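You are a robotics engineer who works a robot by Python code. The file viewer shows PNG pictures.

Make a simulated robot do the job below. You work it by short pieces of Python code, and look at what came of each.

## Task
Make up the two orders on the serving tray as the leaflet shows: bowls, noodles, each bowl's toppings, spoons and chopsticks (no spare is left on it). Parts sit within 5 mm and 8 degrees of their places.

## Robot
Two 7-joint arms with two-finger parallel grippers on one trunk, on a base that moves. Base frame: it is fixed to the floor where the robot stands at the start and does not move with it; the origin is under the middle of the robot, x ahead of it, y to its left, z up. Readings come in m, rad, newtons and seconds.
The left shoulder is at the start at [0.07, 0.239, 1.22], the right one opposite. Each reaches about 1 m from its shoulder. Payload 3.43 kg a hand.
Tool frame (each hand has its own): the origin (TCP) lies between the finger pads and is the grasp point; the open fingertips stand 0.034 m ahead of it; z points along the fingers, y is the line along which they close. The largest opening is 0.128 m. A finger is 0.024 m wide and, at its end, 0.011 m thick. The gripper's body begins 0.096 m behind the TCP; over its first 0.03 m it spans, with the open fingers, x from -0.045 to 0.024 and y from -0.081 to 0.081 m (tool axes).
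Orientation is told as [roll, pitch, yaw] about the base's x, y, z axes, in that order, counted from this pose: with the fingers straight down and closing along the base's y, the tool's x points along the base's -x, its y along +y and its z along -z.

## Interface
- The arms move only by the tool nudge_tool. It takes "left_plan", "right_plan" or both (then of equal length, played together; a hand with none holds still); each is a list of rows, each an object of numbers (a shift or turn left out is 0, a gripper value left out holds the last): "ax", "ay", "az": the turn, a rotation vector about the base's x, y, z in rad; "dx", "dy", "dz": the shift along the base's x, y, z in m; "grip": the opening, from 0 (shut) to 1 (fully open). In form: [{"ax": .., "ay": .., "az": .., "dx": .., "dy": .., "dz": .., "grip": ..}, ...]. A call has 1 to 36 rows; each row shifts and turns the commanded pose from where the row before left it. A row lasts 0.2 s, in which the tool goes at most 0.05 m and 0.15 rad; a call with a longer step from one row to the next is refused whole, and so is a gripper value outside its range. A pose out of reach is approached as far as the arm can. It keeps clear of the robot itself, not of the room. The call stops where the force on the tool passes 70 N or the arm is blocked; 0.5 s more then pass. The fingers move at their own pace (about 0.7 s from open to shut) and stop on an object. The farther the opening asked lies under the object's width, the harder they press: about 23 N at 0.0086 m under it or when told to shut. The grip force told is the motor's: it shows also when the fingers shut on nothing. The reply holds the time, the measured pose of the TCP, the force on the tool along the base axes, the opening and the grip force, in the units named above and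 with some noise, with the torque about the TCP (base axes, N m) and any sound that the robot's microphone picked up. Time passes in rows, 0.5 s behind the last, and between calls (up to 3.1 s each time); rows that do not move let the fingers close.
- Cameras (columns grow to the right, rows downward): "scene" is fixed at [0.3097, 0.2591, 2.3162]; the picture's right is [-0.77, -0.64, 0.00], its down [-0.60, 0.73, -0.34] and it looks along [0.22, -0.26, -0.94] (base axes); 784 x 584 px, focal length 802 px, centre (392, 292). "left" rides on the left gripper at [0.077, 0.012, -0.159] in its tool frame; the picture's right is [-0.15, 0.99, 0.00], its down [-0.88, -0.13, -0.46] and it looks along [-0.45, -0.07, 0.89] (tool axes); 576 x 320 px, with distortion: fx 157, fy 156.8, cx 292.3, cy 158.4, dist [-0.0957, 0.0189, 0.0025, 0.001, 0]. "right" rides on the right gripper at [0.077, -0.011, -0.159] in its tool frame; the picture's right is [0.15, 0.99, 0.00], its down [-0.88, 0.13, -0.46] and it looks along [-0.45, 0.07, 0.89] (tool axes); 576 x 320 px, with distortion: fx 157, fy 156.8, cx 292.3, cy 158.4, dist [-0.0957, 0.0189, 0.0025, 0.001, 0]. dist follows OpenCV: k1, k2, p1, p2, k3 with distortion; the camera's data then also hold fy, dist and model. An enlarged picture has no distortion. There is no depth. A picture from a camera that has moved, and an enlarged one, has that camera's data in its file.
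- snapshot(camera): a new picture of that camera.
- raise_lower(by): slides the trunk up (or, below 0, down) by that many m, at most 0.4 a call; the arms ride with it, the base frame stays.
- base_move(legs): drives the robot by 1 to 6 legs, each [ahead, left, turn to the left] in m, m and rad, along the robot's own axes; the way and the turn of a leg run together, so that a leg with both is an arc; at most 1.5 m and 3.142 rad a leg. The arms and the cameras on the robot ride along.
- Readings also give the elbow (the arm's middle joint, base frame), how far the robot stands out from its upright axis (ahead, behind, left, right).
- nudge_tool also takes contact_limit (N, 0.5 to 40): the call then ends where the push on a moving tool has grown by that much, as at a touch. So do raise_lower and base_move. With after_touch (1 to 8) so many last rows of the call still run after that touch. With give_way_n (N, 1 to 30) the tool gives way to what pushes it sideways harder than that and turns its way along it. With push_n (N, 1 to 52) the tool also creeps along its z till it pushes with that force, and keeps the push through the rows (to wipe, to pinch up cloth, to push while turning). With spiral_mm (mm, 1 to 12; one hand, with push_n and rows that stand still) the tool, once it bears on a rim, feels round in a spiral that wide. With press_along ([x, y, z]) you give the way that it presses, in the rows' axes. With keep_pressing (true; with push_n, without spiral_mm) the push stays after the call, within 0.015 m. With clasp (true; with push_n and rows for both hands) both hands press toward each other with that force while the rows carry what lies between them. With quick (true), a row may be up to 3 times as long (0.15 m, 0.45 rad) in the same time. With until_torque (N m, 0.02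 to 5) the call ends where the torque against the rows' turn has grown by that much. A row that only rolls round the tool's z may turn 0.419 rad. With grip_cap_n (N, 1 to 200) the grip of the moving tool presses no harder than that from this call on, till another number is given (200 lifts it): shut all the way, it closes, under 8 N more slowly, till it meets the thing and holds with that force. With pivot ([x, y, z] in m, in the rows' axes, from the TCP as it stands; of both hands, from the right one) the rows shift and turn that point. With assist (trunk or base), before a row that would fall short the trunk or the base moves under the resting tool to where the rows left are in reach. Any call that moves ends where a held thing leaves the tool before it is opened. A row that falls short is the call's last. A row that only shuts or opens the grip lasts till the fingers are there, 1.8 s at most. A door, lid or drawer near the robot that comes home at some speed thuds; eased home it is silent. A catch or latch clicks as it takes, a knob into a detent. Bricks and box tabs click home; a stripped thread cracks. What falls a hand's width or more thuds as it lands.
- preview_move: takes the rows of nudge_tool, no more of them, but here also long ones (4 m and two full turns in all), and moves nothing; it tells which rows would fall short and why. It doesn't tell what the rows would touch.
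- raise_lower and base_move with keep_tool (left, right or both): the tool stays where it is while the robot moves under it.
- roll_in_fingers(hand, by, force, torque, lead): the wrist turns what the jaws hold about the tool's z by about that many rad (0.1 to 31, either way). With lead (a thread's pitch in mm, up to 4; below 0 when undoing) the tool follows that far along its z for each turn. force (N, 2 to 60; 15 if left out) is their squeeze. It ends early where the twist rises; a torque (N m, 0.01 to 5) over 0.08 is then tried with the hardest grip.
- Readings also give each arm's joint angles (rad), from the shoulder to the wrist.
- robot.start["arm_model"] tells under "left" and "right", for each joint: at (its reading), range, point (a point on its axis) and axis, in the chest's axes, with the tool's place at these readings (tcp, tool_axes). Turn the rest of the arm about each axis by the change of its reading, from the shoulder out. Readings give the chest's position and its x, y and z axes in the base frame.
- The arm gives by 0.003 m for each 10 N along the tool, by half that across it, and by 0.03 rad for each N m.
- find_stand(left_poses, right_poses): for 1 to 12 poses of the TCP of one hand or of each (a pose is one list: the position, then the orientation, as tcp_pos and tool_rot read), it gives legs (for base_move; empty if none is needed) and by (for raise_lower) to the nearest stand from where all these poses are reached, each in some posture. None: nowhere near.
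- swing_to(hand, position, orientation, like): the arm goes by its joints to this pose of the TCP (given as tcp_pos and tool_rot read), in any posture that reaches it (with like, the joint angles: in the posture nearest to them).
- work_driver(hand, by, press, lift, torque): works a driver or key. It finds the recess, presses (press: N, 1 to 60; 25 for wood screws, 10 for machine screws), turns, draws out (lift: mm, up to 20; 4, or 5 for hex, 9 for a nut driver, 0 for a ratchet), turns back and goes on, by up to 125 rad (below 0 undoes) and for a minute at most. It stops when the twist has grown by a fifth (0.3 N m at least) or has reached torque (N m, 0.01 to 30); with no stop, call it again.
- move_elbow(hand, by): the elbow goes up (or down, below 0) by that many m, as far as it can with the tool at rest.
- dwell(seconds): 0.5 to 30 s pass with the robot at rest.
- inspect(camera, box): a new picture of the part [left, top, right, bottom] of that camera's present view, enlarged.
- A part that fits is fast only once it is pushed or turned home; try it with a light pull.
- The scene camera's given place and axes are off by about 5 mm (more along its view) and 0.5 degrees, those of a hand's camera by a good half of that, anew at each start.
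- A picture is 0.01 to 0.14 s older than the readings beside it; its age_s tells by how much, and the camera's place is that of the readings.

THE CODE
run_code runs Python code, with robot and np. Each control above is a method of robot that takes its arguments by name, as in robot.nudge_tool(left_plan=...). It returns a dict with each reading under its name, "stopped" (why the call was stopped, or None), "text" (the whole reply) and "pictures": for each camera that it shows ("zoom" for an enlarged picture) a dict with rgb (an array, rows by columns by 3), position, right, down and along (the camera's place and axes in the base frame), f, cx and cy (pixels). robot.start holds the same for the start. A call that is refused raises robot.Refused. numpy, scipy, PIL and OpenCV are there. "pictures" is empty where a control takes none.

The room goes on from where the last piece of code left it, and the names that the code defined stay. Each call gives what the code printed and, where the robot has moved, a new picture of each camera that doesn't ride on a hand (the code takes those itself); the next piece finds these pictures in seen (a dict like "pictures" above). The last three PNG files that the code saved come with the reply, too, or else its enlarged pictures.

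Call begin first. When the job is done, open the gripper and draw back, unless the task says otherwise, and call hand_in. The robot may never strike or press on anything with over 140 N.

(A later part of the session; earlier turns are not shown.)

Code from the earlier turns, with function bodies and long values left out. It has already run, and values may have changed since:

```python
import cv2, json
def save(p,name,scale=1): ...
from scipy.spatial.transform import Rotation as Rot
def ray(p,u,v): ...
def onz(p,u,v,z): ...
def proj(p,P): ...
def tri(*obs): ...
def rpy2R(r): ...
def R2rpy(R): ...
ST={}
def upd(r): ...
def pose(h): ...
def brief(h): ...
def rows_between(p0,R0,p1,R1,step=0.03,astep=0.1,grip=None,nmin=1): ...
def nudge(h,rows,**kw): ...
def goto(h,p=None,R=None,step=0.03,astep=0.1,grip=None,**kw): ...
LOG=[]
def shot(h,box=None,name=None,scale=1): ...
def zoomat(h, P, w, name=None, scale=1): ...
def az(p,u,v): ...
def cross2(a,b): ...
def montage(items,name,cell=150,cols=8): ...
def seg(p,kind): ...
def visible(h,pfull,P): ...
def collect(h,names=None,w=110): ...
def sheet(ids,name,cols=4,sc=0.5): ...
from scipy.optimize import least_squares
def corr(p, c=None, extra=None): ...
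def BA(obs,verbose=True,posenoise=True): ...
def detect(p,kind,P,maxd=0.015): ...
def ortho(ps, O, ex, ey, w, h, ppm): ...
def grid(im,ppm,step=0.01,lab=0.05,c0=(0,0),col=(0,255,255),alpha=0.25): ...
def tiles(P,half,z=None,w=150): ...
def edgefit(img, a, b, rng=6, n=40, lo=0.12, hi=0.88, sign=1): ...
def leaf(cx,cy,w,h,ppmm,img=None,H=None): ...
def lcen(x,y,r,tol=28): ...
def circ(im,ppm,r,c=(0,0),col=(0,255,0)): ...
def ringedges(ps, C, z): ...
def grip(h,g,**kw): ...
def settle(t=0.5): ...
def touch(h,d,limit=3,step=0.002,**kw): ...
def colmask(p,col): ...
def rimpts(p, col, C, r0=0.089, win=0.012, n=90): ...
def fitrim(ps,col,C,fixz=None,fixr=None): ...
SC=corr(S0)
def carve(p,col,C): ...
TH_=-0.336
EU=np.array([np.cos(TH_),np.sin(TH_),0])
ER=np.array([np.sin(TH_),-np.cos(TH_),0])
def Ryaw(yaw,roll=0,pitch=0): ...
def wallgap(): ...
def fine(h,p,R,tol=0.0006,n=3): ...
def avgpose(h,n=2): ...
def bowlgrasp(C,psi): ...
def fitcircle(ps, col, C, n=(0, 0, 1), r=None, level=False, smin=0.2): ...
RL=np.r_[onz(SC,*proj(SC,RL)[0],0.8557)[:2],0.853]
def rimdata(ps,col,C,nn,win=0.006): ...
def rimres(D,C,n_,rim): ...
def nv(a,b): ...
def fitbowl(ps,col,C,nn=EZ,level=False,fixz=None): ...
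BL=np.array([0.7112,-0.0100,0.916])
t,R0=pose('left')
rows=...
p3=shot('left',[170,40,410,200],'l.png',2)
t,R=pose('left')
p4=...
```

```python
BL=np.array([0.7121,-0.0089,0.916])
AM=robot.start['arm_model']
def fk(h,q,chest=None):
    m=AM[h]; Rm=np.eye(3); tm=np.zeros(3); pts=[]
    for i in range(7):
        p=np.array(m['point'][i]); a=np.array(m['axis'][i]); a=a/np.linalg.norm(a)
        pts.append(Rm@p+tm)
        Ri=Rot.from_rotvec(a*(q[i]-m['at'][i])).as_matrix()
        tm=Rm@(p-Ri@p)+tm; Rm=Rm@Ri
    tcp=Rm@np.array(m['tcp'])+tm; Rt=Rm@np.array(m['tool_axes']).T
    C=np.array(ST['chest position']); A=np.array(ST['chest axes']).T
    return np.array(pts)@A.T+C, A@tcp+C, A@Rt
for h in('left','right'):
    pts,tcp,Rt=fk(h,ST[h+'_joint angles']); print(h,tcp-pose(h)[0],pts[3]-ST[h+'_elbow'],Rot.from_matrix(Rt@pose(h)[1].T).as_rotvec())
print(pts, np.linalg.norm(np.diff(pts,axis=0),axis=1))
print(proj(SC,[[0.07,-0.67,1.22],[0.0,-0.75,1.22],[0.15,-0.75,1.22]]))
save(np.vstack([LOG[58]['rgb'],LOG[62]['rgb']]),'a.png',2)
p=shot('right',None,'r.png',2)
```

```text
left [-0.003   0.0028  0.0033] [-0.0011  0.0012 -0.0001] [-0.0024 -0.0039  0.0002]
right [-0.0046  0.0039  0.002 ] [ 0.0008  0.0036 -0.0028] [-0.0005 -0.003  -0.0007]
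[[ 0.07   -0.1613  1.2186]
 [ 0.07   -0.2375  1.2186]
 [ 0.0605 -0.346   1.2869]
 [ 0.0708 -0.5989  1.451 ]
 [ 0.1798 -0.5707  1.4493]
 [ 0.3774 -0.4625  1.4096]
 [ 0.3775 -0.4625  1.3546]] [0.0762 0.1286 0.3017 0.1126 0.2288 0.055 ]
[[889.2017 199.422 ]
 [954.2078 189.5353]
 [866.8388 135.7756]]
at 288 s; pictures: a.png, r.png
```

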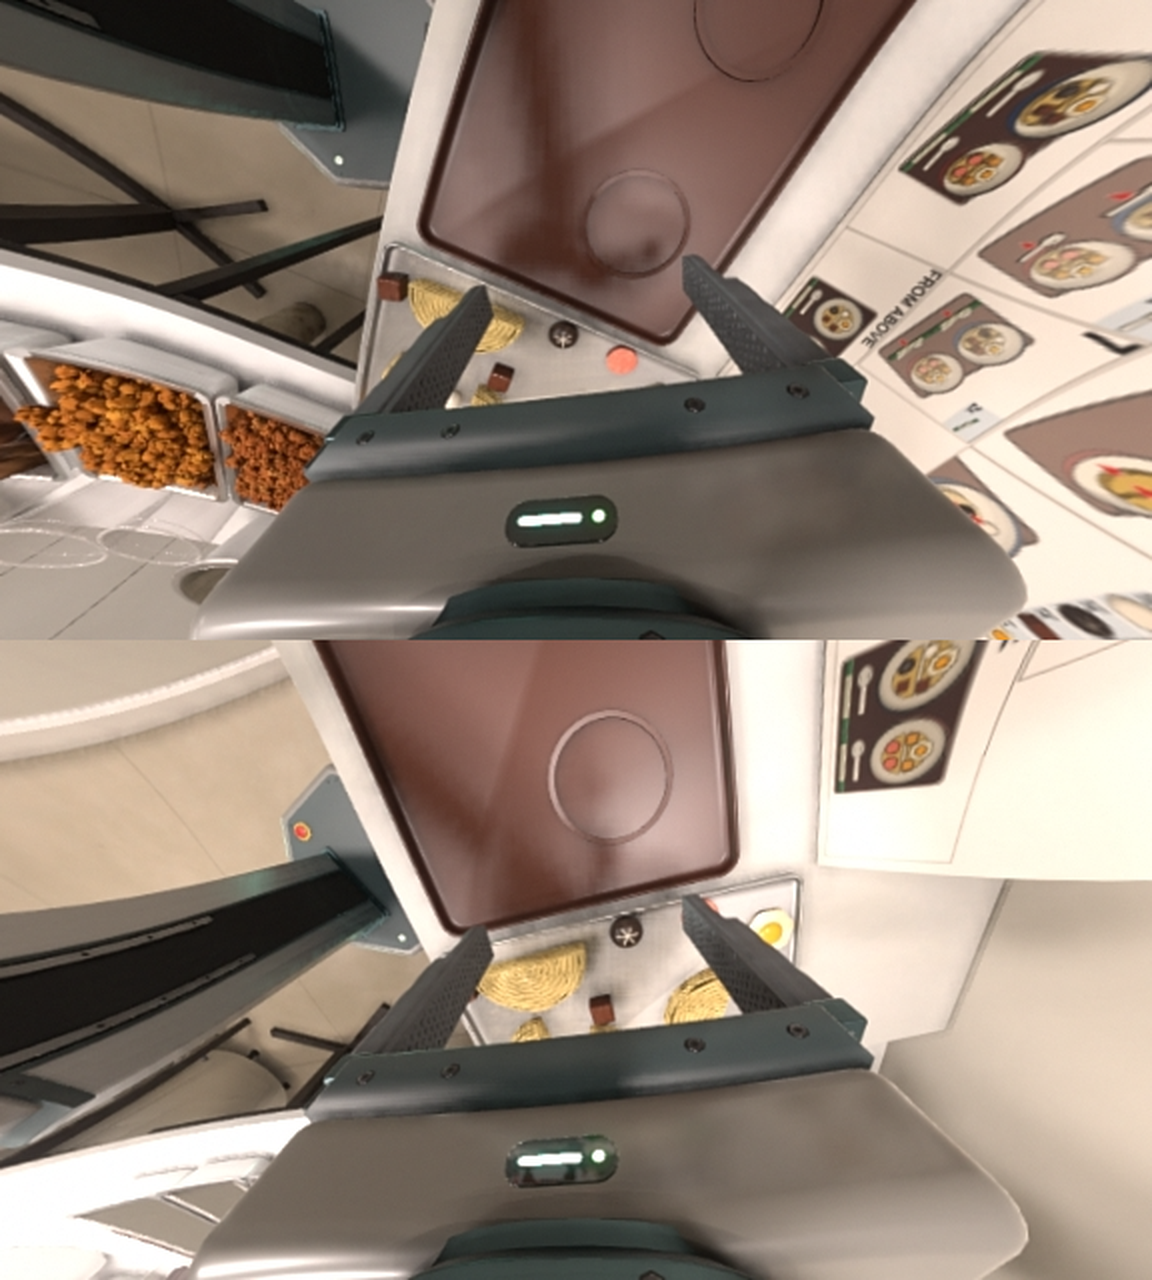

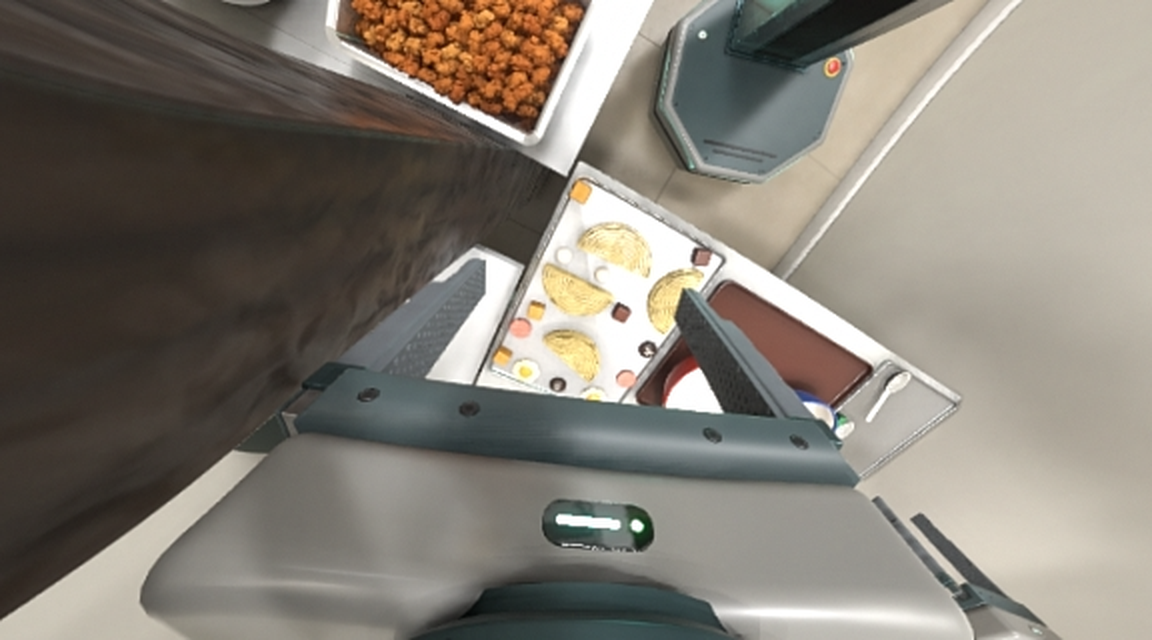

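```python
def prev(h,p,R):
    t,R0=pose(h); rows=rows_between(t,R0,np.array(p),R,0.04,0.14); r=robot.preview_move(**{h+'_plan':rows}); print(r['text'])
Rv=Ryaw(-0.7,-0.95)
prev('left',[0.50,-0.12,1.15],Rv)
```

```text
every row is in reach
at 288 s; pictures: scene
```

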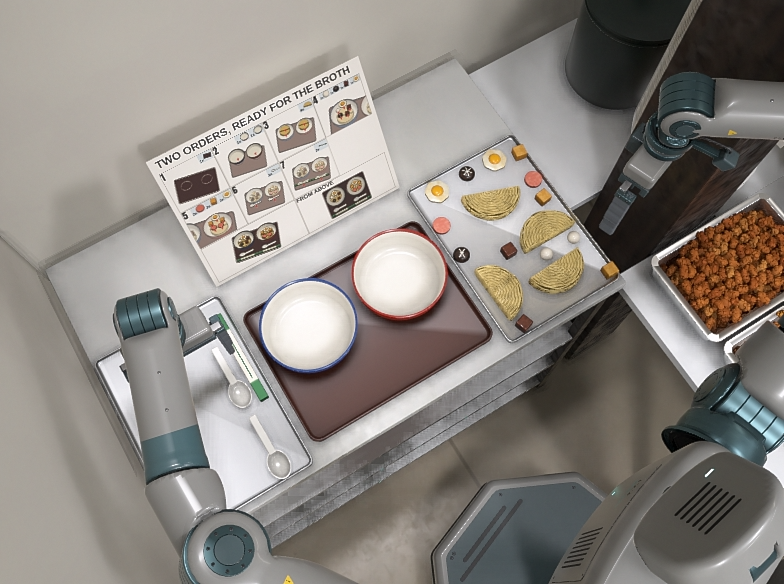

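```python
goto('left',[0.65,0.0,1.1],Ryaw(-0.5,-0.4)); print(wallgap())
goto('left',[0.50,-0.12,1.15],Rv); settle(); brief('left'); print(wallgap())
pv=shot('left',None,'l.png',2)
pz=shot('left',[60,10,380,188])
im=cv2.resize(pz['rgb'],None,fx=2,fy=2,interpolation=cv2.INTER_CUBIC); q=corr(pz)
for P,c in (([0.30,-0.595],(255,0,0)),([0.47,-0.64],(0,255,0)),([0.07,-0.75],(0,0,255))):
    for z in np.arange(0.9,1.7,0.1): cv2.circle(im,tuple(int(v*2) for v in proj(q,[*P,z])[0]),3,c,-1)
save(im,'z.png')
```

```text
0.085
left t 293.0 pos [ 0.5003 -0.1196  1.148 ] rot [-0.954  0.002 -0.694] F [-0.5, -0.3, -0.8] T [0.02, 0.01, -0.01] open 0.1274 gf 0.0 
   elbow [0.4871, 0.3409, 1.2504] q [1.63, 0.309, -1.478, 1.567, 2.459, -1.187, 0.443] stop None
0.078
at 293 s; pictures: scene, l.png, z.png
```

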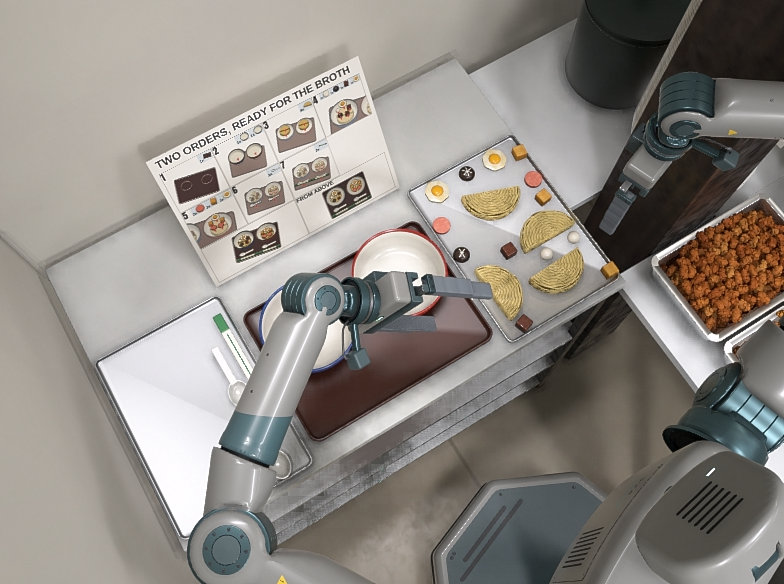

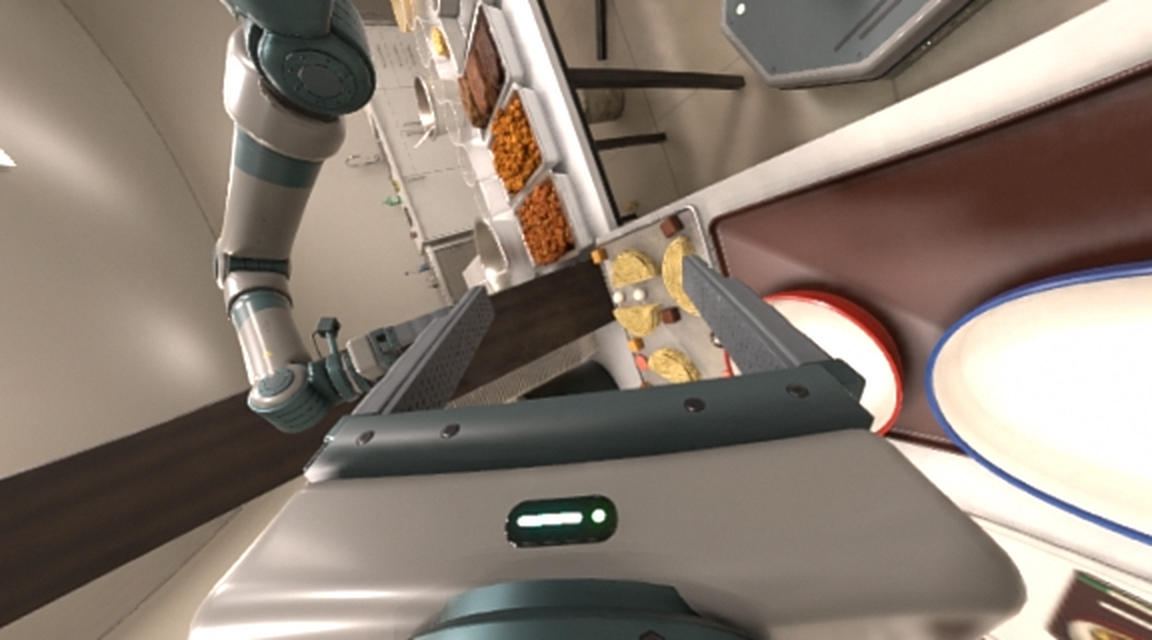

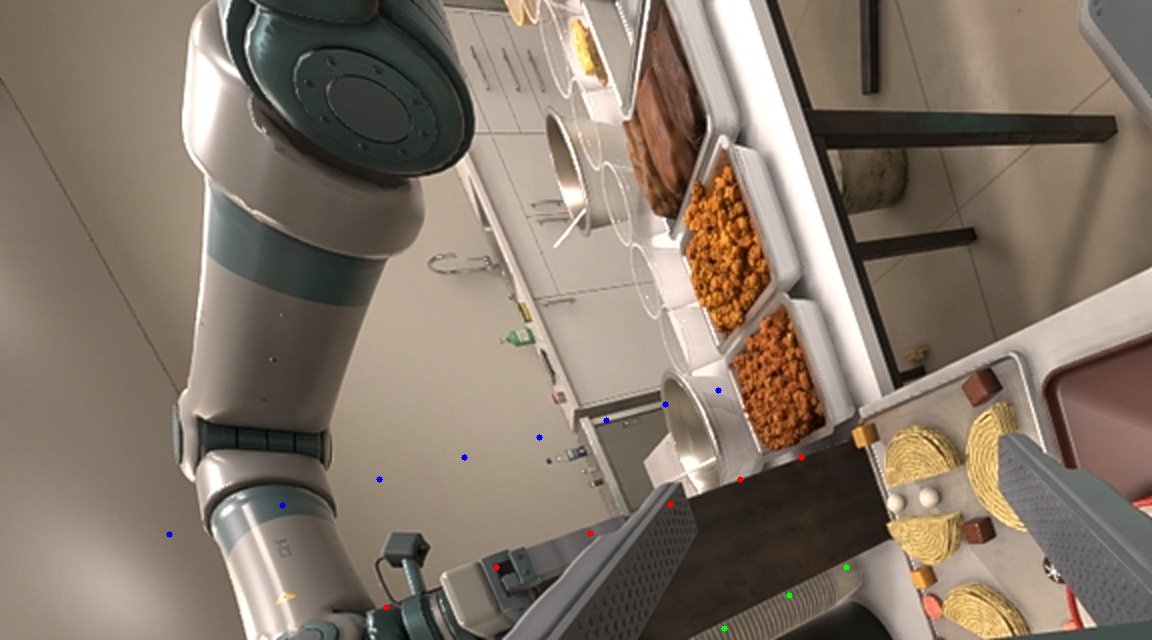

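```python
goto('left',[0.65,0.0,1.1],Ryaw(-0.5,-0.4)); goto('left',[0.78,0.17,1.06],Ryaw(TH_)); brief('left'); print(wallgap())
def TU(P): P=np.array(P); return np.stack([P[...,:2]@ER[:2],P[...,:2]@EU[:2]],-1)   # table coords (right, far)
print('post',TU([0.30,-0.595]),TU([0.47,-0.64]),'counter corner',TU(onz(SC,622,290,0.85)),'pan',TU(onz(SC,652,260,0.92)))
def boxd(P,lo,hi):
    Q=np.c_[TU(P),P[:,2]]; d=np.maximum(np.maximum(np.array(lo)-Q,Q-np.array(hi)),0); return np.linalg.norm(d,axis=1)
OBST={'post':([0.45,0.475,0],[0.70,0.72,3]),'counter':([0.36,-2,0],[1.2,0.46,0.95]),'cont':([0.62,-2,0],[1.2,0.46,1.05]),'table':([-0.65,0.44,0],[0.45,1.1,0.92]),'bin':([0.55,0.7,0],[1.0,1.2,1.3])}
def clear(pts,tcp,Rt):
    S,E,W=pts[1],pts[3],pts[5]; f=np.linspace(0,1,8)[:,None]
    P=np.vstack([S+f*(E-S),[E],E+f*(W-E),[W],[tcp+Rt@[0.085,0,-0.165]],[tcp+Rt@[0,0.06,-0.11]],[tcp+Rt@[0,-0.06,-0.11]]]); r=np.r_[[0.06]*8,0.08,[0.05]*8,0.06,0.03,0.035,0.035]
    return {k:round(float((boxd(P,*v)-r).min()),3) for k,v in OBST.items()}
def swivel(pts):
    S,E,W=pts[1],pts[3],pts[5]; d=(W-S)/np.linalg.norm(W-S); o=np.cross(d,[0,0,1]);o/=np.linalg.norm(o); u=np.cross(o,d); e=E-S
    return np.arctan2(e@u,e@o)
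def fkz(h,q,dz=0):
    pts,tcp,Rt=fk(h,q); return pts+[0,0,dz],tcp+[0,0,dz],Rt
def ik(h,p,R,sw,q0,dz=0):
    lo,hi=np.array(AM[h]['range']).T
    def res(q):
        pts,tcp,Rt=fkz(h,q,dz); s=swivel(pts) if h=='right' else np.pi-swivel(pts)
        return np.r_[tcp-p,0.3*Rot.from_matrix(Rt@R.T).as_rotvec(),0.03*((s-sw+np.pi)%(2*np.pi)-np.pi),0.0005*(q-q0)]
    s=least_squares(res,np.clip(q0,lo+.02,hi-.02),bounds=(lo+0.01,hi-0.01)); return s.x,np.linalg.norm(s.fun[:7])
print(clear(*fk('right',ST['right_joint angles'])))
q0=np.array([0.8,0.5,-0.6,1.2,0.5,-1.5,-1.0])
for n,p in dict(egg2=(0.668,-0.532,0.89),ham2=(0.578,-0.547,0.89),tofu1=(0.538,-0.523,0.89),N3=(0.41,-0.41,0.89),N3up=(0.41,-0.41,0.99),ham2up=(0.578,-0.547,0.99),blueegg=(0.747,-0.02,0.92),blueup=(0.71,-0.01,0.99)).items():
    for dz in(0.12,0.22):
        for sw in(-0.6,-1.0,-1.4):
            q,e=ik('right',np.array(p),Ryaw(TH_),sw,q0,dz); c=clear(*fkz('right',q,dz)); print(n,dz,sw,np.round(q,2),round(e,3),c['post'],c['counter'],c['table'])
```

```text
left t 297.6 pos [0.7808 0.1707 1.0603] rot [ 0.002  0.002 -0.342] F [-0.2, 0.1, -0.4] T [-0.01, 0.02, 0.03] open 0.1274 gf 0.1 
   elbow [0.4799, 0.3338, 1.3146] q [1.82, 0.29, -1.922, 0.934, 1.925, -1.496, 0.246] stop None
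0.087
post [0.4628 0.4794] [0.4492 0.6547] counter corner [0.3391 0.4395] pan [0.3921 0.4476]
{'post': 0.03, 'counter': 0.254, 'cont': 0.315, 'table': 0.328, 'bin': 0.213}
egg2 0.12 -0.6 [ 0.82  0.73 -0.59  1.03  0.9  -1.61  0.35] 0.0 -0.003 0.105 0.045
egg2 0.12 -1.0 [ 0.73  0.57 -0.18  1.03  0.55 -1.75  0.18] 0.0 0.043 0.067 0.045
egg2 0.12 -1.4 [ 0.73  0.4   0.18  1.03  0.17 -1.83 -0.03] 0.0 0.102 0.073 0.045
egg2 0.22 -0.6 [ 0.79  0.62 -0.62  0.75  0.86 -1.39  0.23] 0.0 0.038 0.181 0.045
egg2 0.22 -1.0 [ 0.73  0.5  -0.21  0.75  0.51 -1.49  0.1 ] 0.0 0.07 0.159 0.045
egg2 0.22 -1.4 [ 0.73  0.38  0.17  0.75  0.15 -1.54 -0.05] 0.0 0.103 0.16 0.045
ham2 0.12 -0.6 [ 0.51  0.84 -0.34  1.39  0.9  -1.71  0.42] 0.0 -0.016 0.07 0.045
ham2 0.12 -1.0 [ 0.46  0.62  0.03  1.39  0.57 -1.9   0.21] 0.0 0.024 0.014 0.045
ham2 0.12 -1.4 [ 0.5   0.41  0.32  1.39  0.2  -2.   -0.06] 0.001 0.029 0.009 0.021
ham2 0.22 -0.6 [ 0.47  0.75 -0.37  1.19  0.82 -1.51  0.33] 0.0 0.003 0.138 0.045
ham2 0.22 -1.0 [ 0.42  0.55  0.01  1.19  0.5  -1.67  0.13] 0.0 0.029 0.093 0.045
ham2 0.22 -1.4 [ 0.46  0.36  0.34  1.19  0.15 -1.75 -0.1 ] 0.0 0.029 0.087 0.045
tofu1 0.12 -0.6 [ 0.37  0.85 -0.24  1.58  0.9  -1.76  0.51] 0.0 -0.014 0.054 0.045
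tofu1 0.12 -1.0 [ 0.34  0.6   0.09  1.58  0.58 -1.97  0.27] 0.0 0.038 -0.009 0.045
tofu1 0.12 -1.4 [ 0.35  0.54  0.16  1.58  0.49 -2.    0.19] 0.01 0.038 -0.02 0.037
tofu1 0.22 -0.6 [ 0.32  0.76 -0.28  1.39  0.8  -1.57  0.41] 0.0 0.006 0.12 0.045
tofu1 0.22 -1.0 [ 0.29  0.53  0.07  1.39  0.49 -1.74  0.19] 0.0 0.039 0.068 0.045
tofu1 0.22 -1.4 [ 0.34  0.31  0.37  1.39  0.15 -1.83 -0.09] 0.0 0.039 0.064 0.045
N3 0.12 -0.6 [ 0.03  0.8  -0.13  2.12  0.86 -1.88  0.83] 0.0 0.063 0.012 0.045
N3 0.12 -1.0 [ 0.01  0.67 -0.01  2.12  0.76 -2.    0.71] 0.007 0.082 -0.023 0.044
N3 0.12 -1.4 [ 0.01  0.66  0.    2.12  0.75 -2.    0.7 ] 0.019 0.083 -0.026 0.043
N3 0.22 -0.6 [-0.04  0.71 -0.19  1.93  0.69 -1.68  0.71] 0.0 0.08 0.058 0.045
N3 0.22 -1.0 [-0.06  0.42  0.1   1.93  0.45 -1.88  0.4 ] 0.0 0.103 0.021 0.045
N3 0.22 -1.4 [ 0.01  0.14  0.36  1.93  0.14 -1.99  0.03] 0.0 0.103 0.043 0.045
N3up 0.12 -0.6 [ 0.19  0.95 -0.14  2.25  1.12 -2.    1.02] 0.002 0.032 0.07 0.135
N3up 0.12 -1.0 [ 0.18  0.95 -0.13  2.25  1.12 -2.    1.01] 0.014 0.032 0.068 0.134
N3up 0.12 -1.4 [ 0.18  0.94 -0.12  2.25  1.11 -2.    1.01] 0.026 0.033 0.066 0.133
N3up 0.22 -0.6 [ 0.03  0.8  -0.13  2.12  0.86 -1.88  0.83] 0.0 0.063 0.112 0.145
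N3up 0.22 -1.0 [ 0.01  0.67 -0.01  2.12  0.76 -2.    0.71] 0.007 0.082 0.077 0.144
N3up 0.22 -1.4 [ 0.01  0.66  0.    2.12  0.75 -2.    0.7 ] 0.019 0.083 0.074 0.143
ham2up 0.12 -0.6 [ 0.62  0.93 -0.35  1.51  1.01 -1.87  0.5 ] 0.0 -0.038 0.113 0.144
ham2up 0.12 -1.0 [ 0.57  0.8  -0.14  1.51  0.83 -2.    0.4 ] 0.006 -0.025 0.076 0.106
ham2up 0.12 -1.4 [ 0.57  0.79 -0.13  1.51  0.82 -2.    0.39] 0.017 -0.024 0.073 0.104
ham2up 0.22 -0.6 [ 0.51  0.84 -0.34  1.39  0.9  -1.71  0.42] 0.0 -0.016 0.17 0.145
ham2up 0.22 -1.0 [ 0.46  0.62  0.03  1.39  0.57 -1.9   0.21] 0.0 0.024 0.114 0.145
ham2up 0.22 -1.4 [ 0.5   0.41  0.32  1.39  0.2  -2.   -0.06] 0.001 0.029 0.096 0.118
blueegg 0.12 -0.6 [ 1.14 -0.   -1.08  0.77  0.92 -1.57  1.  ] 0.0 0.301 0.313 0.075
blueegg 0.12 -1.0 [ 1.04 -0.09 -0.7   0.77  0.55 -1.68  0.88] 0.0 0.315 0.312 0.075
blueegg 0.12 -1.4 [ 0.97 -0.2  -0.34  0.77  0.17 -1.74  0.72] 0.0 0.332 0.329 0.075
blueegg 0.22 -0.6 [ 1.1  -0.16 -1.1   0.33  0.92 -1.3   0.8 ] 0.0 0.33 0.411 0.075
blueegg 0.22 -1.0 [ 1.06 -0.2  -0.72  0.33  0.54 -1.35  0.75] 0.0 0.333 0.41 0.075
blueegg 0.22 -1.4 [ 1.03 -0.24 -0.33  0.33  0.16 -1.37  0.68] 0.0 0.336 0.413 0.075
blueup 0.12 -0.6 [ 1.15  0.08 -1.06  1.1   0.98 -1.76  1.19] 0.0 0.28 0.292 0.145
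blueup 0.12 -1.0 [ 1.01 -0.04 -0.7   1.1   0.6  -1.92  1.02] 0.0 0.305 0.289 0.135
blueup 0.12 -1.4 [ 0.93 -0.17 -0.42  1.09  0.26 -2.    0.83] 0.003 0.327 0.311 0.114
blueup 0.22 -0.6 [ 1.05  0.04 -1.1   0.95  0.91 -1.58  1.11] 0.0 0.29 0.337 0.145
blueup 0.22 -1.0 [ 0.93 -0.05 -0.74  0.95  0.55 -1.72  0.96] 0.0 0.31 0.328 0.145
blueup 0.22 -1.4 [ 0.84 -0.19 -0.38  0.95  0.17 -1.79  0.77] 0.0 0.333 0.346 0.145
at 298 s; pictures: scene
```

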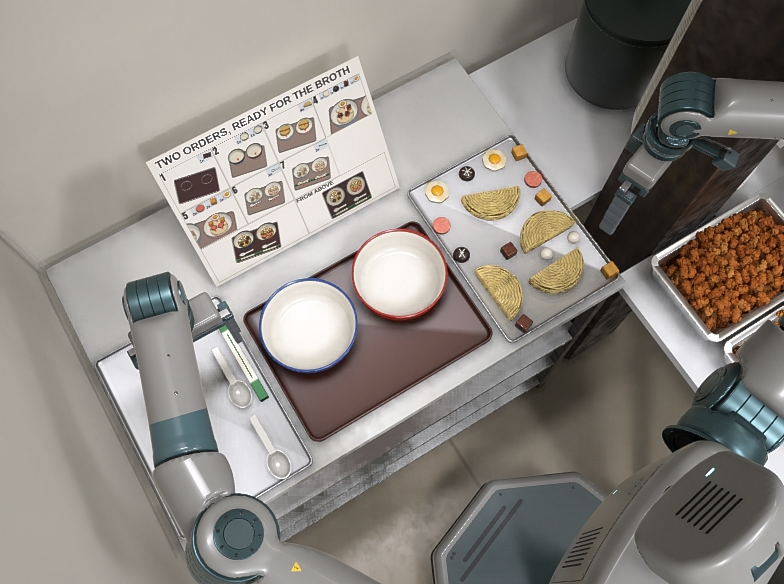

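```python
r=upd(robot.raise_lower(by=0.2)); brief('right'); print(ST['chest position'],ST['trunk travel left (down, up)'])
def pathclear(qa,qb,n=10):
    cs=[clear(*fk('right',qa+(qb-qa)*f)) for f in np.linspace(0,1,n)]
    return {k:min(c[k] for c in cs) for k in cs[0]}
q=np.array(ST['right_joint angles']); print(swivel(fk('right',q)[0]))
WP=[]
for p,yaw,sw in [((0.33,-0.44,1.33),0.3,0.35),((0.30,-0.43,1.24),0.3,0.0),((0.30,-0.42,1.15),0.3,-0.3),((0.34,-0.40,1.08),0.3,-0.6),((0.45,-0.30,1.08),0.3,-0.7)]:
    qn,e=ik('right',np.array(p),Ryaw(yaw),sw,q); print(p,np.round(qn,2),round(e,4),pathclear(q,qn),fk('right',qn)[0][3]); WP.append((p,yaw,qn)); q=qn
```

```text
right t 300.7 pos [ 0.3825 -0.4659  1.3701] rot [0.001 0.003 0.001] F [0.1, -0.4, -1.2] T [-0.01, 0.0, -0.01] open 0.1278 gf 0.1 
   elbow [0.0696, -0.5991, 1.6509] q [0.138, 2.136, 0.009, 2.161, -1.012, 1.393, -2.641] stop None
[0.0047, -0.0021, 1.4192] [-0.9, 0.04]
0.3673237943958912
(0.33, -0.44, 1.33) [ 0.26  2.11 -0.13  2.37 -1.09  1.32 -2.81] 0.0 {'post': 0.029, 'counter': 0.435, 'cont': 0.438, 'table': 0.485, 'bin': 0.273} [ 0.0459 -0.6099  1.6354]
(0.3, -0.43, 1.24) [ 0.77  1.72 -0.62  2.5  -1.37  1.58 -2.6 ] 0.0085 {'post': 0.039, 'counter': 0.365, 'cont': 0.34, 'table': 0.395, 'bin': 0.265} [ 0.0594 -0.6658  1.4694]
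(0.3, -0.42, 1.15) [ 2.5   1.71 -2.56  2.5  -1.65  1.62 -2.59] 0.0178 {'post': 0.041, 'counter': 0.273, 'cont': 0.241, 'table': 0.302, 'bin': 0.259} [ 0.0682 -0.6661  1.371 ]
(0.34, -0.4, 1.08) [-0.02  1.    0.02  2.45 -1.96  2.   -2.65] 0.0035 {'post': -0.009, 'counter': 0.158, 'cont': 0.082, 'table': 0.235, 'bin': 0.218} [ 0.0987 -0.5998  1.1877]
(0.45, -0.3, 1.08) [ 0.59  0.85 -0.62  2.25 -1.99  2.   -2.43] 0.0051 {'post': -0.027, 'counter': 0.144, 'cont': 0.082, 'table': 0.182, 'bin': 0.219} [ 0.2587 -0.5484  1.1881]
at 301 s; pictures: scene
```

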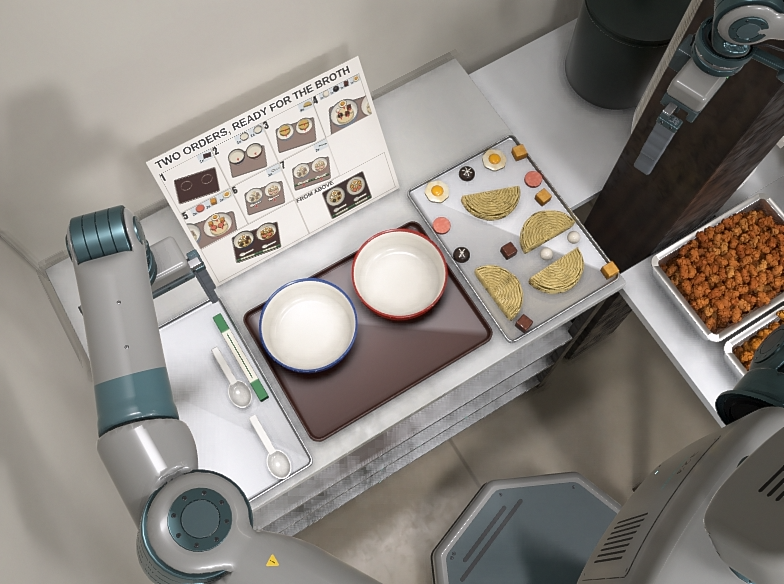

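```python
_clear=clear
def clear(pts,tcp,Rt,fingers=False):
    c=_clear(pts,tcp,Rt)
    if fingers:
        P=np.array([tcp+Rt@[0,s*0.07,0.034] for s in(-1,1)])
        for k,v in OBST.items(): c[k]=min(c[k],round(float(boxd(P,*v).min()-0.015),3))
    return c
def pathclear(qa,qb,n=12):
    F=[fk('right',qa+(qb-qa)*f) for f in np.linspace(0,1,n)]; cs=[clear(*f,True) for f in F]
    return {k:min(c[k] for c in cs) for k in cs[0]}
Q=[np.array(ST['right_joint angles'])]+[np.array(x) for x in ([0.0,2.0,0.0,2.35,-1.1,1.39,-2.6],[-0.1,1.25,0.1,2.35,-1.3,1.0,-2.3],[-0.1,0.75,0.05,2.3,-1.2,0.5,-1.8],[0.05,0.5,0,2.15,-0.3,-0.15,-0.7],[0.2,0.4,-0.15,2.0,0.4,-0.9,0.2],[0.3,0.35,-0.25,1.8,0.55,-1.7,0.55])]
for a,b in zip(Q[:-1],Q[1:]):
    pts,tcp,Rt=fk('right',b); print(b,pathclear(a,b),'\n   E',pts[3],'W',pts[5],'tcp',tcp,'z',Rt[:,2],swivel(pts))
```

```text
[ 0.    2.    0.    2.35 -1.1   1.39 -2.6 ] {'post': 0.027, 'counter': 0.275, 'cont': 0.308, 'table': 0.304, 'bin': 0.227} 
   E [ 0.1033 -0.6287  1.5982] W [ 0.3656 -0.4347  1.5091] tcp [ 0.3218 -0.4257  1.2774] z [-0.1862  0.0382 -0.9818] 0.35506039817878043
[-0.1   1.25  0.1   2.35 -1.3   1.   -2.3 ] {'post': 0.009, 'counter': 0.222, 'cont': 0.159, 'table': 0.197, 'bin': 0.262} 
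   E [ 0.0896 -0.6469  1.2853] W [ 0.3586 -0.4526  1.3507] tcp [ 0.417  -0.2735  1.2086] z [ 0.2468  0.7593 -0.6022] -0.25711377547940817
[-0.1   0.75  0.05  2.3  -1.2   0.5  -1.8 ] {'post': 0.023, 'counter': 0.076, 'cont': 0.063, 'table': 0.192, 'bin': 0.264} 
   E [ 0.0717 -0.5327  1.1058] W [ 0.3583 -0.4062  1.2332] tcp [ 0.4955 -0.2189  1.2754] z [0.5811 0.7939 0.1789] -0.6716188225484613
[ 0.05  0.5   0.    2.15 -0.3  -0.15 -0.7 ] {'post': 0.087, 'counter': 0.016, 'cont': 0.071, 'table': 0.138, 'bin': 0.278} 
   E [ 0.1218 -0.4449  1.0459] W [ 0.4141 -0.3695  1.1982] tcp [ 0.6231 -0.3308  1.3009] z [0.8852 0.1638 0.4356] -0.9766961489041883
[ 0.2   0.4  -0.15  2.    0.4  -0.9   0.2 ] {'post': 0.127, 'counter': 0.01, 'cont': 0.16, 'table': 0.1, 'bin': 0.279} 
   E [ 0.1808 -0.4018  1.0375] W [ 0.4741 -0.3147  1.1815] tcp [ 0.6864 -0.2575  1.0959] z [ 0.8999  0.2421 -0.3628] -1.0800850786818461
[ 0.3   0.35 -0.25  1.8   0.55 -1.7   0.55] {'post': 0.135, 'counter': 0.016, 'cont': 0.22, 'table': -0.015, 'bin': 0.369} 
   E [ 0.2204 -0.3788  1.0419] W [ 0.5267 -0.2854  1.1506] tcp [ 0.5804 -0.2395  0.9254] z [ 0.2279  0.1944 -0.9541] -1.1001790499251385
at 301 s; pictures: none, as the robot has not moved
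```

```python
Q=[np.array(ST['right_joint angles'])]+[np.array(x) for x in ([0.1,2.0,0.15,2.4,-1.1,1.39,-2.6],[0.0,1.2,0.35,2.42,-1.3,1.0,-2.3],[-0.05,0.75,0.15,2.36,-1.2,0.5,-1.8],[0.1,0.55,0,2.2,-0.3,-0.2,-0.7],[0.3,0.48,-0.25,2.05,0.5,-0.9,0.2],[0.4,0.45,-0.35,1.95,0.7,-1.5,0.55])]
for a,b in zip(Q[:-1],Q[1:]):
    pts,tcp,Rt=fk('right',b); print(b,pathclear(a,b),'\n   E',pts[3],'W',pts[5],'tcp',tcp,'z',Rt[:,2],swivel(pts))
def swing(q):
    pts,tcp,Rt=fk('right',q)
    r=upd(robot.swing_to(hand='right',position=[float(x) for x in tcp],orientation=[float(x) for x in R2rpy(Rt)],like=[float(x) for x in q])); brief('right')
    qq=np.array(ST['right_joint angles']); print('   dq',np.round(qq-q,2),clear(*fk('right',qq),True)); return np.abs(qq-q).max()
if pathclear(Q[0],Q[1])['post']>0.02 and pathclear(Q[1],Q[2])['post']>0.02:
    if swing(Q[1])<0.15: swing(Q[2])
```

```text
[ 0.1   2.    0.15  2.4  -1.1   1.39 -2.6 ] {'post': 0.029, 'counter': 0.338, 'cont': 0.369, 'table': 0.364, 'bin': 0.227} 
   E [ 0.0845 -0.6266  1.6049] W [ 0.3378 -0.4053  1.5698] tcp [ 0.3438 -0.4005  1.3339] z [ 0.0251  0.0204 -0.9995] 0.22621554771327856
[ 0.    1.2   0.35  2.42 -1.3   1.   -2.3 ] {'post': 0.025, 'counter': 0.245, 'cont': 0.15, 'table': 0.313, 'bin': 0.282} 
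   E [ 0.1012 -0.6427  1.2751] W [ 0.3331 -0.4578  1.4375] tcp [ 0.4404 -0.2763  1.3314] z [ 0.4542  0.7691 -0.4497] -0.5009311180961205
[-0.05  0.75  0.15  2.36 -1.2   0.5  -1.8 ] {'post': 0.028, 'counter': 0.078, 'cont': 0.068, 'table': 0.183, 'bin': 0.275} 
   E [ 0.0872 -0.535   1.1085] W [ 0.3534 -0.4161  1.2797] tcp [ 0.4881 -0.2327  1.3424] z [0.5701 0.7774 0.2657] -0.739682670123951
[ 0.1   0.55  0.    2.2  -0.3  -0.2  -0.7 ] {'post': 0.079, 'counter': 0.03, 'cont': 0.075, 'table': 0.129, 'bin': 0.274} 
   E [ 0.1393 -0.4634  1.0596] W [ 0.4147 -0.3735  1.2342] tcp [ 0.6179 -0.333   1.3472] z [0.8607 0.1716 0.4794] -0.9488159733387139
[ 0.3   0.48 -0.25  2.05  0.5  -0.9   0.2 ] {'post': 0.094, 'counter': 0.029, 'cont': 0.149, 'table': 0.092, 'bin': 0.276} 
   E [ 0.214  -0.4301  1.0624] W [ 0.482  -0.3028  1.2248] tcp [ 0.6893 -0.2169  1.1519] z [ 0.8788  0.3639 -0.3088] -0.9845368844011618
[ 0.4   0.45 -0.35  1.95  0.7  -1.5   0.55] {'post': 0.092, 'counter': 0.035, 'cont': 0.205, 'table': 0.045, 'bin': 0.325} 
   E [ 0.2508 -0.4157  1.0718] W [ 0.5176 -0.2743  1.224 ] tcp [ 0.626  -0.1907  1.0317] z [ 0.4596  0.3537 -0.8147] -0.9802217300856614
right t 302.9 pos [ 0.3436 -0.4007  1.3334] rot [ 0.014 -0.027  0.263] F [1.2, -0.1, 0.6] T [-0.04, 0.0, -0.03] open 0.1278 gf 0.1 
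   elbow [0.085, -0.6304, 1.5977] q [0.11, 1.981, 0.168, 2.41, -1.096, 1.415, -2.581] stop None
   dq [ 0.01 -0.02  0.02  0.01  0.    0.03  0.02] {'post': 0.06, 'counter': 0.34, 'cont': 0.377, 'table': 0.367, 'bin': 0.295}
right t 305.2 pos [ 0.4393 -0.276   1.3312] rot [ 1.057 -0.409 -0.313] F [0.9, -0.3, 0.1] T [-0.02, -0.01, 0.01] open 0.1278 gf 0.0 
   elbow [0.0746, -0.6635, 1.3597] q [-0.387, 1.407, 0.585, 2.435, -1.199, 0.745, -2.389] stop None
   dq [-0.39  0.21  0.24  0.02  0.1  -0.26 -0.09] {'post': 0.029, 'counter': 0.33, 'cont': 0.231, 'table': 0.33, 'bin': 0.294}
at 305 s; pictures: scene
```

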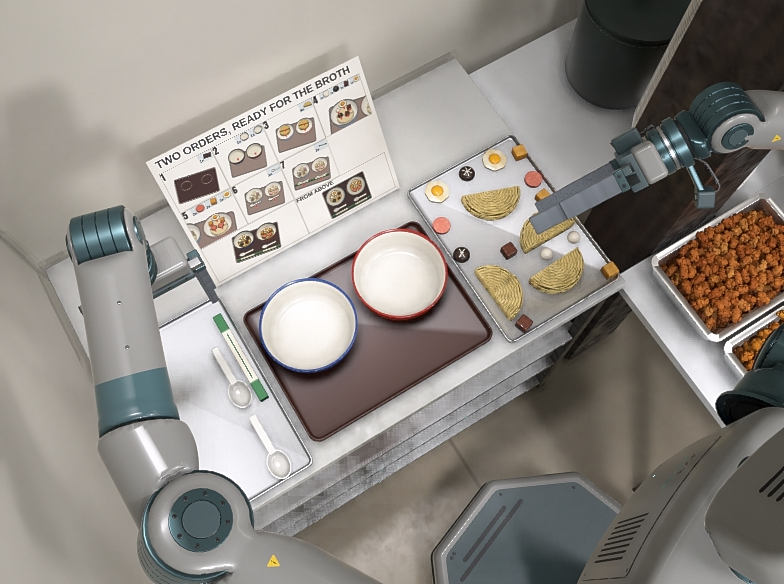

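```python
q=np.array(ST['right_joint angles']); pts,tcp,Rt=fk('right',q); print(swivel(pts))
qq=q
for sw in(-0.4,-0.6,-0.8,-1.0,-1.2):
    qq,e=ik('right',tcp,Rt,sw,qq); F=fk('right',qq); print(sw,np.round(qq,2),round(e,4),F[0][3],clear(*F,True))
for k in(3,4,5,6):
    pts,tcp,Rt=fk('right',Q[k]); s0=swivel(pts)
    for d in(-0.3,0.3):
        qq,e=ik('right',tcp,Rt,s0+d,Q[k]); F=fk('right',qq); print(k,d,np.round(qq,2),round(e,4),clear(*F,True))
```

```text
-0.23485594782410513
-0.4 [-0.1   1.29  0.4   2.43 -1.27  0.9  -2.31] 0.0 [ 0.0904 -0.6547  1.3086] {'post': 0.029, 'counter': 0.279, 'cont': 0.181, 'table': 0.33, 'bin': 0.289}
-0.6 [ 0.07  1.13  0.35  2.43 -1.32  1.09 -2.25] 0.0 [ 0.1139 -0.6329  1.2505] {'post': 0.031, 'counter': 0.221, 'cont': 0.129, 'table': 0.29, 'bin': 0.282}
-0.8 [ 0.19  0.98  0.37  2.43 -1.36  1.29 -2.2 ] 0.0 [ 0.144  -0.6024  1.1999] {'post': 0.031, 'counter': 0.17, 'cont': 0.1, 'table': 0.227, 'bin': 0.278}
-1.0 [ 0.29  0.83  0.4   2.44 -1.38  1.48 -2.16] 0.0 [ 0.1795 -0.5644  1.1588] {'post': 0.035, 'counter': 0.129, 'cont': 0.102, 'table': 0.174, 'bin': 0.273}
-1.2 [ 0.38  0.68  0.45  2.44 -1.4   1.68 -2.12] 0.0 [ 0.219  -0.5204  1.1288] {'post': 0.021, 'counter': 0.099, 'cont': 0.136, 'table': 0.138, 'bin': 0.267}
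3 -0.3 [ 0.02  0.51  0.29  2.36 -1.36  0.78 -1.66] 0.0 {'post': 0.104, 'counter': 0.021, 'cont': 0.143, 'table': 0.148, 'bin': 0.296}
3 0.3 [-0.08  0.99 -0.01  2.36 -0.72  0.25 -2.27] 0.0 {'post': 0.056, 'counter': 0.152, 'cont': 0.076, 'table': 0.24, 'bin': 0.296}
4 -0.3 [ 0.12  0.32  0.18  2.2   0.81 -0.29 -1.92] 0.0 {'post': 0.155, 'counter': 0.008, 'cont': 0.232, 'table': 0.118, 'bin': 0.275}
4 0.3 [ 0.13  0.78 -0.21  2.2  -1.   -0.39  0.11] 0.0 {'post': 0.07, 'counter': 0.087, 'cont': 0.093, 'table': 0.155, 'bin': 0.275}
5 -0.3 [ 0.27  0.26 -0.04  2.05  0.56 -1.04 -0.09] 0.0 {'post': 0.17, 'counter': 0.047, 'cont': 0.282, 'table': 0.085, 'bin': 0.387}
5 0.3 [ 0.4   0.69 -0.5   2.05  0.38 -0.78  0.54] 0.0 {'post': 0.027, 'counter': 0.086, 'cont': 0.153, 'table': 0.125, 'bin': 0.273}
6 -0.3 [ 0.35  0.24 -0.13  1.95  0.57 -1.66  0.33] 0.0 {'post': 0.171, 'counter': 0.07, 'cont': 0.302, 'table': 0.044, 'bin': 0.396}
6 0.3 [ 0.52  0.64 -0.62  1.95  0.8  -1.32  0.75] 0.0 {'post': 0.024, 'counter': 0.095, 'cont': 0.185, 'table': 0.044, 'bin': 0.26}
at 305 s; pictures: none, as the robot has not moved
```

```python
def rstate():
    q=np.array(ST['right_joint angles']); F=fk('right',q); print('   q',q,'swivel %.2f'%swivel(F[0]),clear(*F,True)); return q
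for by in(-0.08,-0.08):
    upd(robot.move_elbow(hand='right',by=by)); q=rstate()
print(pathclear(q,Q[3]))
if pathclear(q,Q[3])['post']>0.02:
    swing(Q[3]); q=rstate(); print(pathclear(q,Q[4]))
```

```text
q [-0.03   1.227  0.372  2.436 -1.292  0.972 -2.29 ] swivel -0.47 {'post': 0.032, 'counter': 0.255, 'cont': 0.159, 'table': 0.328, 'bin': 0.287}
   q [ 0.169  0.99   0.37   2.436 -1.356  1.269 -2.21 ] swivel -0.78 {'post': 0.033, 'counter': 0.173, 'cont': 0.1, 'table': 0.232, 'bin': 0.281}
{'post': 0.033, 'counter': 0.078, 'cont': 0.073, 'table': 0.183, 'bin': 0.281}
Traceback (most recent call last):
  File "code53", line 8, in <module>
    swing(Q[3]); q=rstate(); print(pathclear(q,Q[4]))
    ~~~~~^^^^^^
  File "code51", line 7, in swing
    r=upd(robot.swing_to(hand='right',position=[float(x) for x in tcp],orientation=[float(x) for x in R2rpy(Rt)],like=[float(x) for x in q])); brief('right')
          ~~~~~~~~~~~~~~^^^^^^^^^^^^^^^^^^^^^^^^^^^^^^^^^^^^^^^^^^^^^^^^^^^^^^^^^^^^^^^^^^^^^^^^^^^^^^^^^^^^^^^^^^^^^^^^^^^^^^^^^^^^^^^^^^^^
Refused: it found no way there; nothing moved
at 308 s; pictures: scene
```

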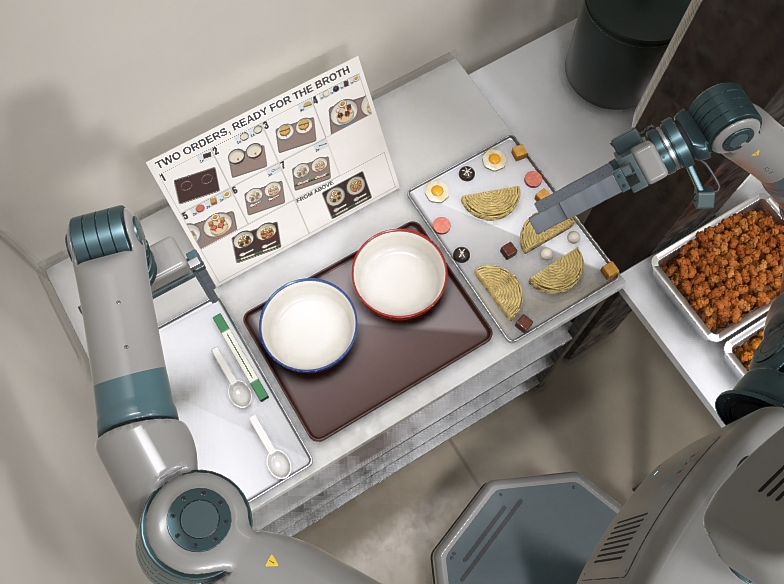

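```python
def follow(qb,n=4):
    qa=np.array(ST['right_joint angles']); qb=np.array(qb)
    print('plan',pathclear(qa,qb))
    for f in np.linspace(0,1,n+1)[1:]:
        pts,tcp,Rt=fk('right',qa+(qb-qa)*f); r=goto('right',tcp,Rt,step=0.02,astep=0.07); q=rstate()
        c=clear(*fk('right',q),True)
        if r['stopped'] or min(c.values())<0.015: print('halt'); return False
    return True
follow([0.05,0.68,0.15,2.3,-1.1,0.6,-1.8],4)
```

```text
plan {'post': 0.033, 'counter': 0.061, 'cont': 0.083, 'table': 0.154, 'bin': 0.274}
   q [ 0.164  0.867  0.34   2.416 -1.304  1.159 -2.084] swivel -0.86 {'post': 0.04, 'counter': 0.129, 'cont': 0.088, 'table': 0.189, 'bin': 0.281}
   q [ 0.148  0.749  0.305  2.382 -1.272  1.045 -1.941] swivel -0.92 {'post': 0.053, 'counter': 0.091, 'cont': 0.096, 'table': 0.156, 'bin': 0.278}
   q [ 0.119  0.623  0.283  2.349 -1.257  0.922 -1.813] swivel -1.00 {'post': 0.076, 'counter': 0.053, 'cont': 0.122, 'table': 0.136, 'bin': 0.279}
   q [ 0.086  0.515  0.257  2.32  -1.257  0.785 -1.656] swivel -1.06 {'post': 0.101, 'counter': 0.025, 'cont': 0.153, 'table': 0.132, 'bin': 0.291}
at 314 s; pictures: scene
```

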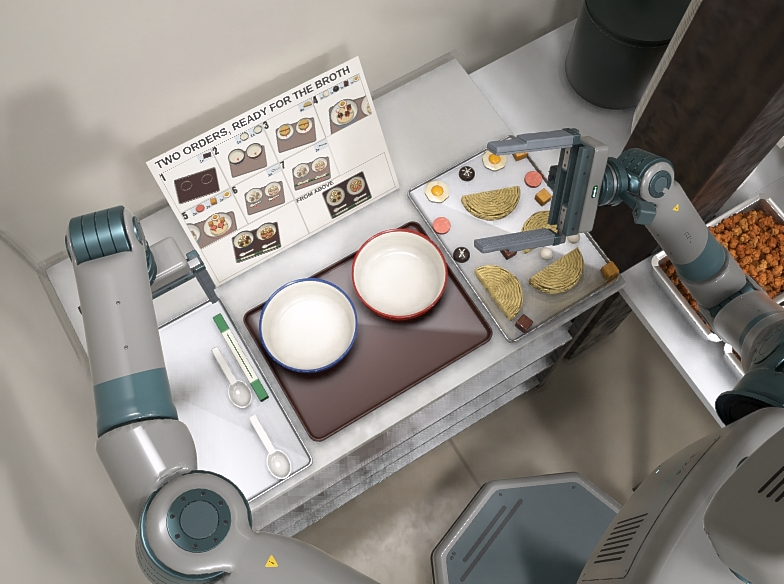

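```python
ok=follow([0.3,0.45,-0.05,2.15,-0.4,0.45,-0.9],4)
if ok:
    q=np.array(ST['right_joint angles']); q[5]=-0.5; ok=follow(q,5)
brief('right')
```

```text
plan {'post': 0.099, 'counter': 0.024, 'cont': 0.153, 'table': 0.09, 'bin': 0.291}
   q [ 0.148  0.469  0.199  2.293 -1.087  0.724 -1.415] swivel -1.12 {'post': 0.116, 'counter': 0.019, 'cont': 0.179, 'table': 0.115, 'bin': 0.304}
   q [ 0.192  0.428  0.15   2.257 -0.918  0.665 -1.194] swivel -1.16 {'post': 0.122, 'counter': 0.018, 'cont': 0.201, 'table': 0.104, 'bin': 0.315}
   q [ 0.248  0.391  0.075  2.206 -0.754  0.578 -0.958] swivel -1.19 {'post': 0.124, 'counter': 0.024, 'cont': 0.224, 'table': 0.091, 'bin': 0.334}
   q [ 0.297  0.379  0.007  2.164 -0.588  0.485 -0.724] swivel -1.19 {'post': 0.121, 'counter': 0.034, 'cont': 0.237, 'table': 0.084, 'bin': 0.351}
plan {'post': 0.121, 'counter': 0.034, 'cont': 0.237, 'table': 0.084, 'bin': 0.285}
   q [ 0.293  0.382  0.007  2.183 -0.614  0.272 -0.695] swivel -1.18 {'post': 0.121, 'counter': 0.033, 'cont': 0.236, 'table': 0.085, 'bin': 0.341}
   q [ 0.295  0.379  0.005  2.18  -0.63   0.082 -0.684] swivel -1.19 {'post': 0.122, 'counter': 0.033, 'cont': 0.237, 'table': 0.084, 'bin': 0.327}
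   q [ 0.291  0.379  0.003  2.178 -0.632 -0.113 -0.688] swivel -1.18 {'post': 0.122, 'counter': 0.033, 'cont': 0.237, 'table': 0.085, 'bin': 0.312}
   q [ 0.297  0.398 -0.003  2.178 -0.604 -0.319 -0.695] swivel -1.17 {'post': 0.115, 'counter': 0.033, 'cont': 0.23, 'table': 0.085, 'bin': 0.296}
   q [ 0.295  0.386  0.002  2.183 -0.588 -0.515 -0.73 ] swivel -1.18 {'post': 0.119, 'counter': 0.033, 'cont': 0.234, 'table': 0.085, 'bin': 0.287}
right t 327.6 pos [ 0.6555 -0.3849  1.4018] rot [-2.114 -0.042  1.368] F [0.0, 0.0, 0.1] T [0.01, 0.0, -0.02] open 0.1278 gf 0.0 
   elbow [0.2177, -0.3972, 1.0483] q [0.295, 0.386, 0.002, 2.183, -0.588, -0.515, -0.73] stop None
at 328 s; pictures: scene
```

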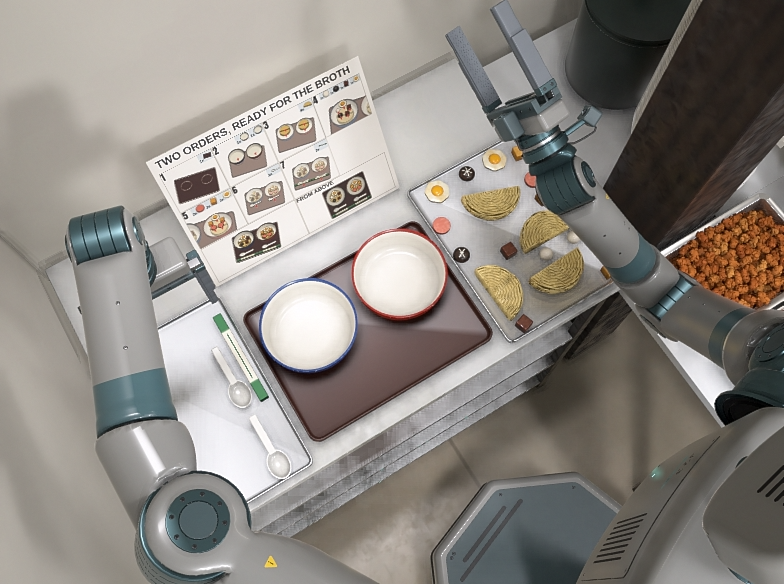

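```python
ok=follow([0.38,0.42,-0.1,2.0,0.4,-0.9,0.1],5)
qn,e=ik('right',np.array([0.60,-0.36,1.02]),Ryaw(TH_),-1.0,np.array([0.4,0.4,-0.3,1.5,0.5,-1.7,0.4])); print(qn,e)
if ok: ok=follow(qn,5)
goto('right',[0.60,-0.36,1.0],Ryaw(TH_)); brief('right'); rstate()
p=shot('right',None,'r.png',2)
```

```text
plan {'post': 0.099, 'counter': 0.033, 'cont': 0.234, 'table': 0.083, 'bin': 0.287}
   q [ 0.311  0.374 -0.005  2.164 -0.37  -0.599 -0.604] swivel -1.19 {'post': 0.121, 'counter': 0.037, 'cont': 0.241, 'table': 0.082, 'bin': 0.296}
   q [ 0.325  0.356 -0.007  2.122 -0.155 -0.665 -0.475] swivel -1.21 {'post': 0.126, 'counter': 0.042, 'cont': 0.25, 'table': 0.08, 'bin': 0.316}
   q [ 0.337  0.342 -0.002  2.096  0.063 -0.763 -0.349] swivel -1.23 {'post': 0.129, 'counter': 0.046, 'cont': 0.257, 'table': 0.078, 'bin': 0.341}
   q [ 0.356  0.312  0.01   2.051  0.257 -0.855 -0.227] swivel -1.26 {'post': 0.139, 'counter': 0.055, 'cont': 0.272, 'table': 0.076, 'bin': 0.357}
   q [ 0.374  0.272  0.035  2.018  0.445 -0.995 -0.099] swivel -1.32 {'post': 0.152, 'counter': 0.067, 'cont': 0.289, 'table': 0.074, 'bin': 0.358}
[ 0.5951  0.5874 -0.3783  1.6685  0.7728 -1.9971  0.7441] 0.0047221544551151046
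plan {'post': 0.037, 'counter': 0.066, 'cont': 0.214, 'table': 0.05, 'bin': 0.256}
   q [ 0.419  0.262  0.01   1.967  0.476 -1.25   0.002] swivel -1.32 {'post': 0.154, 'counter': 0.08, 'cont': 0.3, 'table': 0.073, 'bin': 0.367}
   q [ 0.449  0.264  0.009  1.894  0.515 -1.485  0.094] swivel -1.32 {'post': 0.152, 'counter': 0.086, 'cont': 0.303, 'table': 0.074, 'bin': 0.363}
   q [ 0.485  0.279 -0.014  1.82   0.49  -1.726  0.216] swivel -1.30 {'post': 0.146, 'counter': 0.091, 'cont': 0.302, 'table': 0.078, 'bin': 0.357}
   q [ 0.51   0.312 -0.047  1.758  0.463 -1.96   0.353] swivel -1.26 {'post': 0.132, 'counter': 0.09, 'cont': 0.292, 'table': 0.059, 'bin': 0.341}
   q [ 0.583  0.564 -0.342  1.676  0.742 -2.023  0.723] swivel -0.88 {'post': 0.042, 'counter': 0.101, 'cont': 0.216, 'table': 0.05, 'bin': 0.261}
right t 345.5 pos [ 0.5999 -0.3588  1.0011] rot [-0.004 -0.003 -0.335] F [-0.4, 0.2, 0.6] T [0.01, -0.02, -0.02] open 0.1278 gf 0.0 
   elbow [0.2933, -0.4696, 1.1325] q [0.581, 0.6, -0.414, 1.67, 0.777, -1.957, 0.764] stop None
   q [ 0.581  0.6   -0.414  1.67   0.777 -1.957  0.764] swivel -0.81 {'post': 0.032, 'counter': 0.105, 'cont': 0.207, 'table': 0.035, 'bin': 0.256}
at 345 s; pictures: scene, r.png
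```

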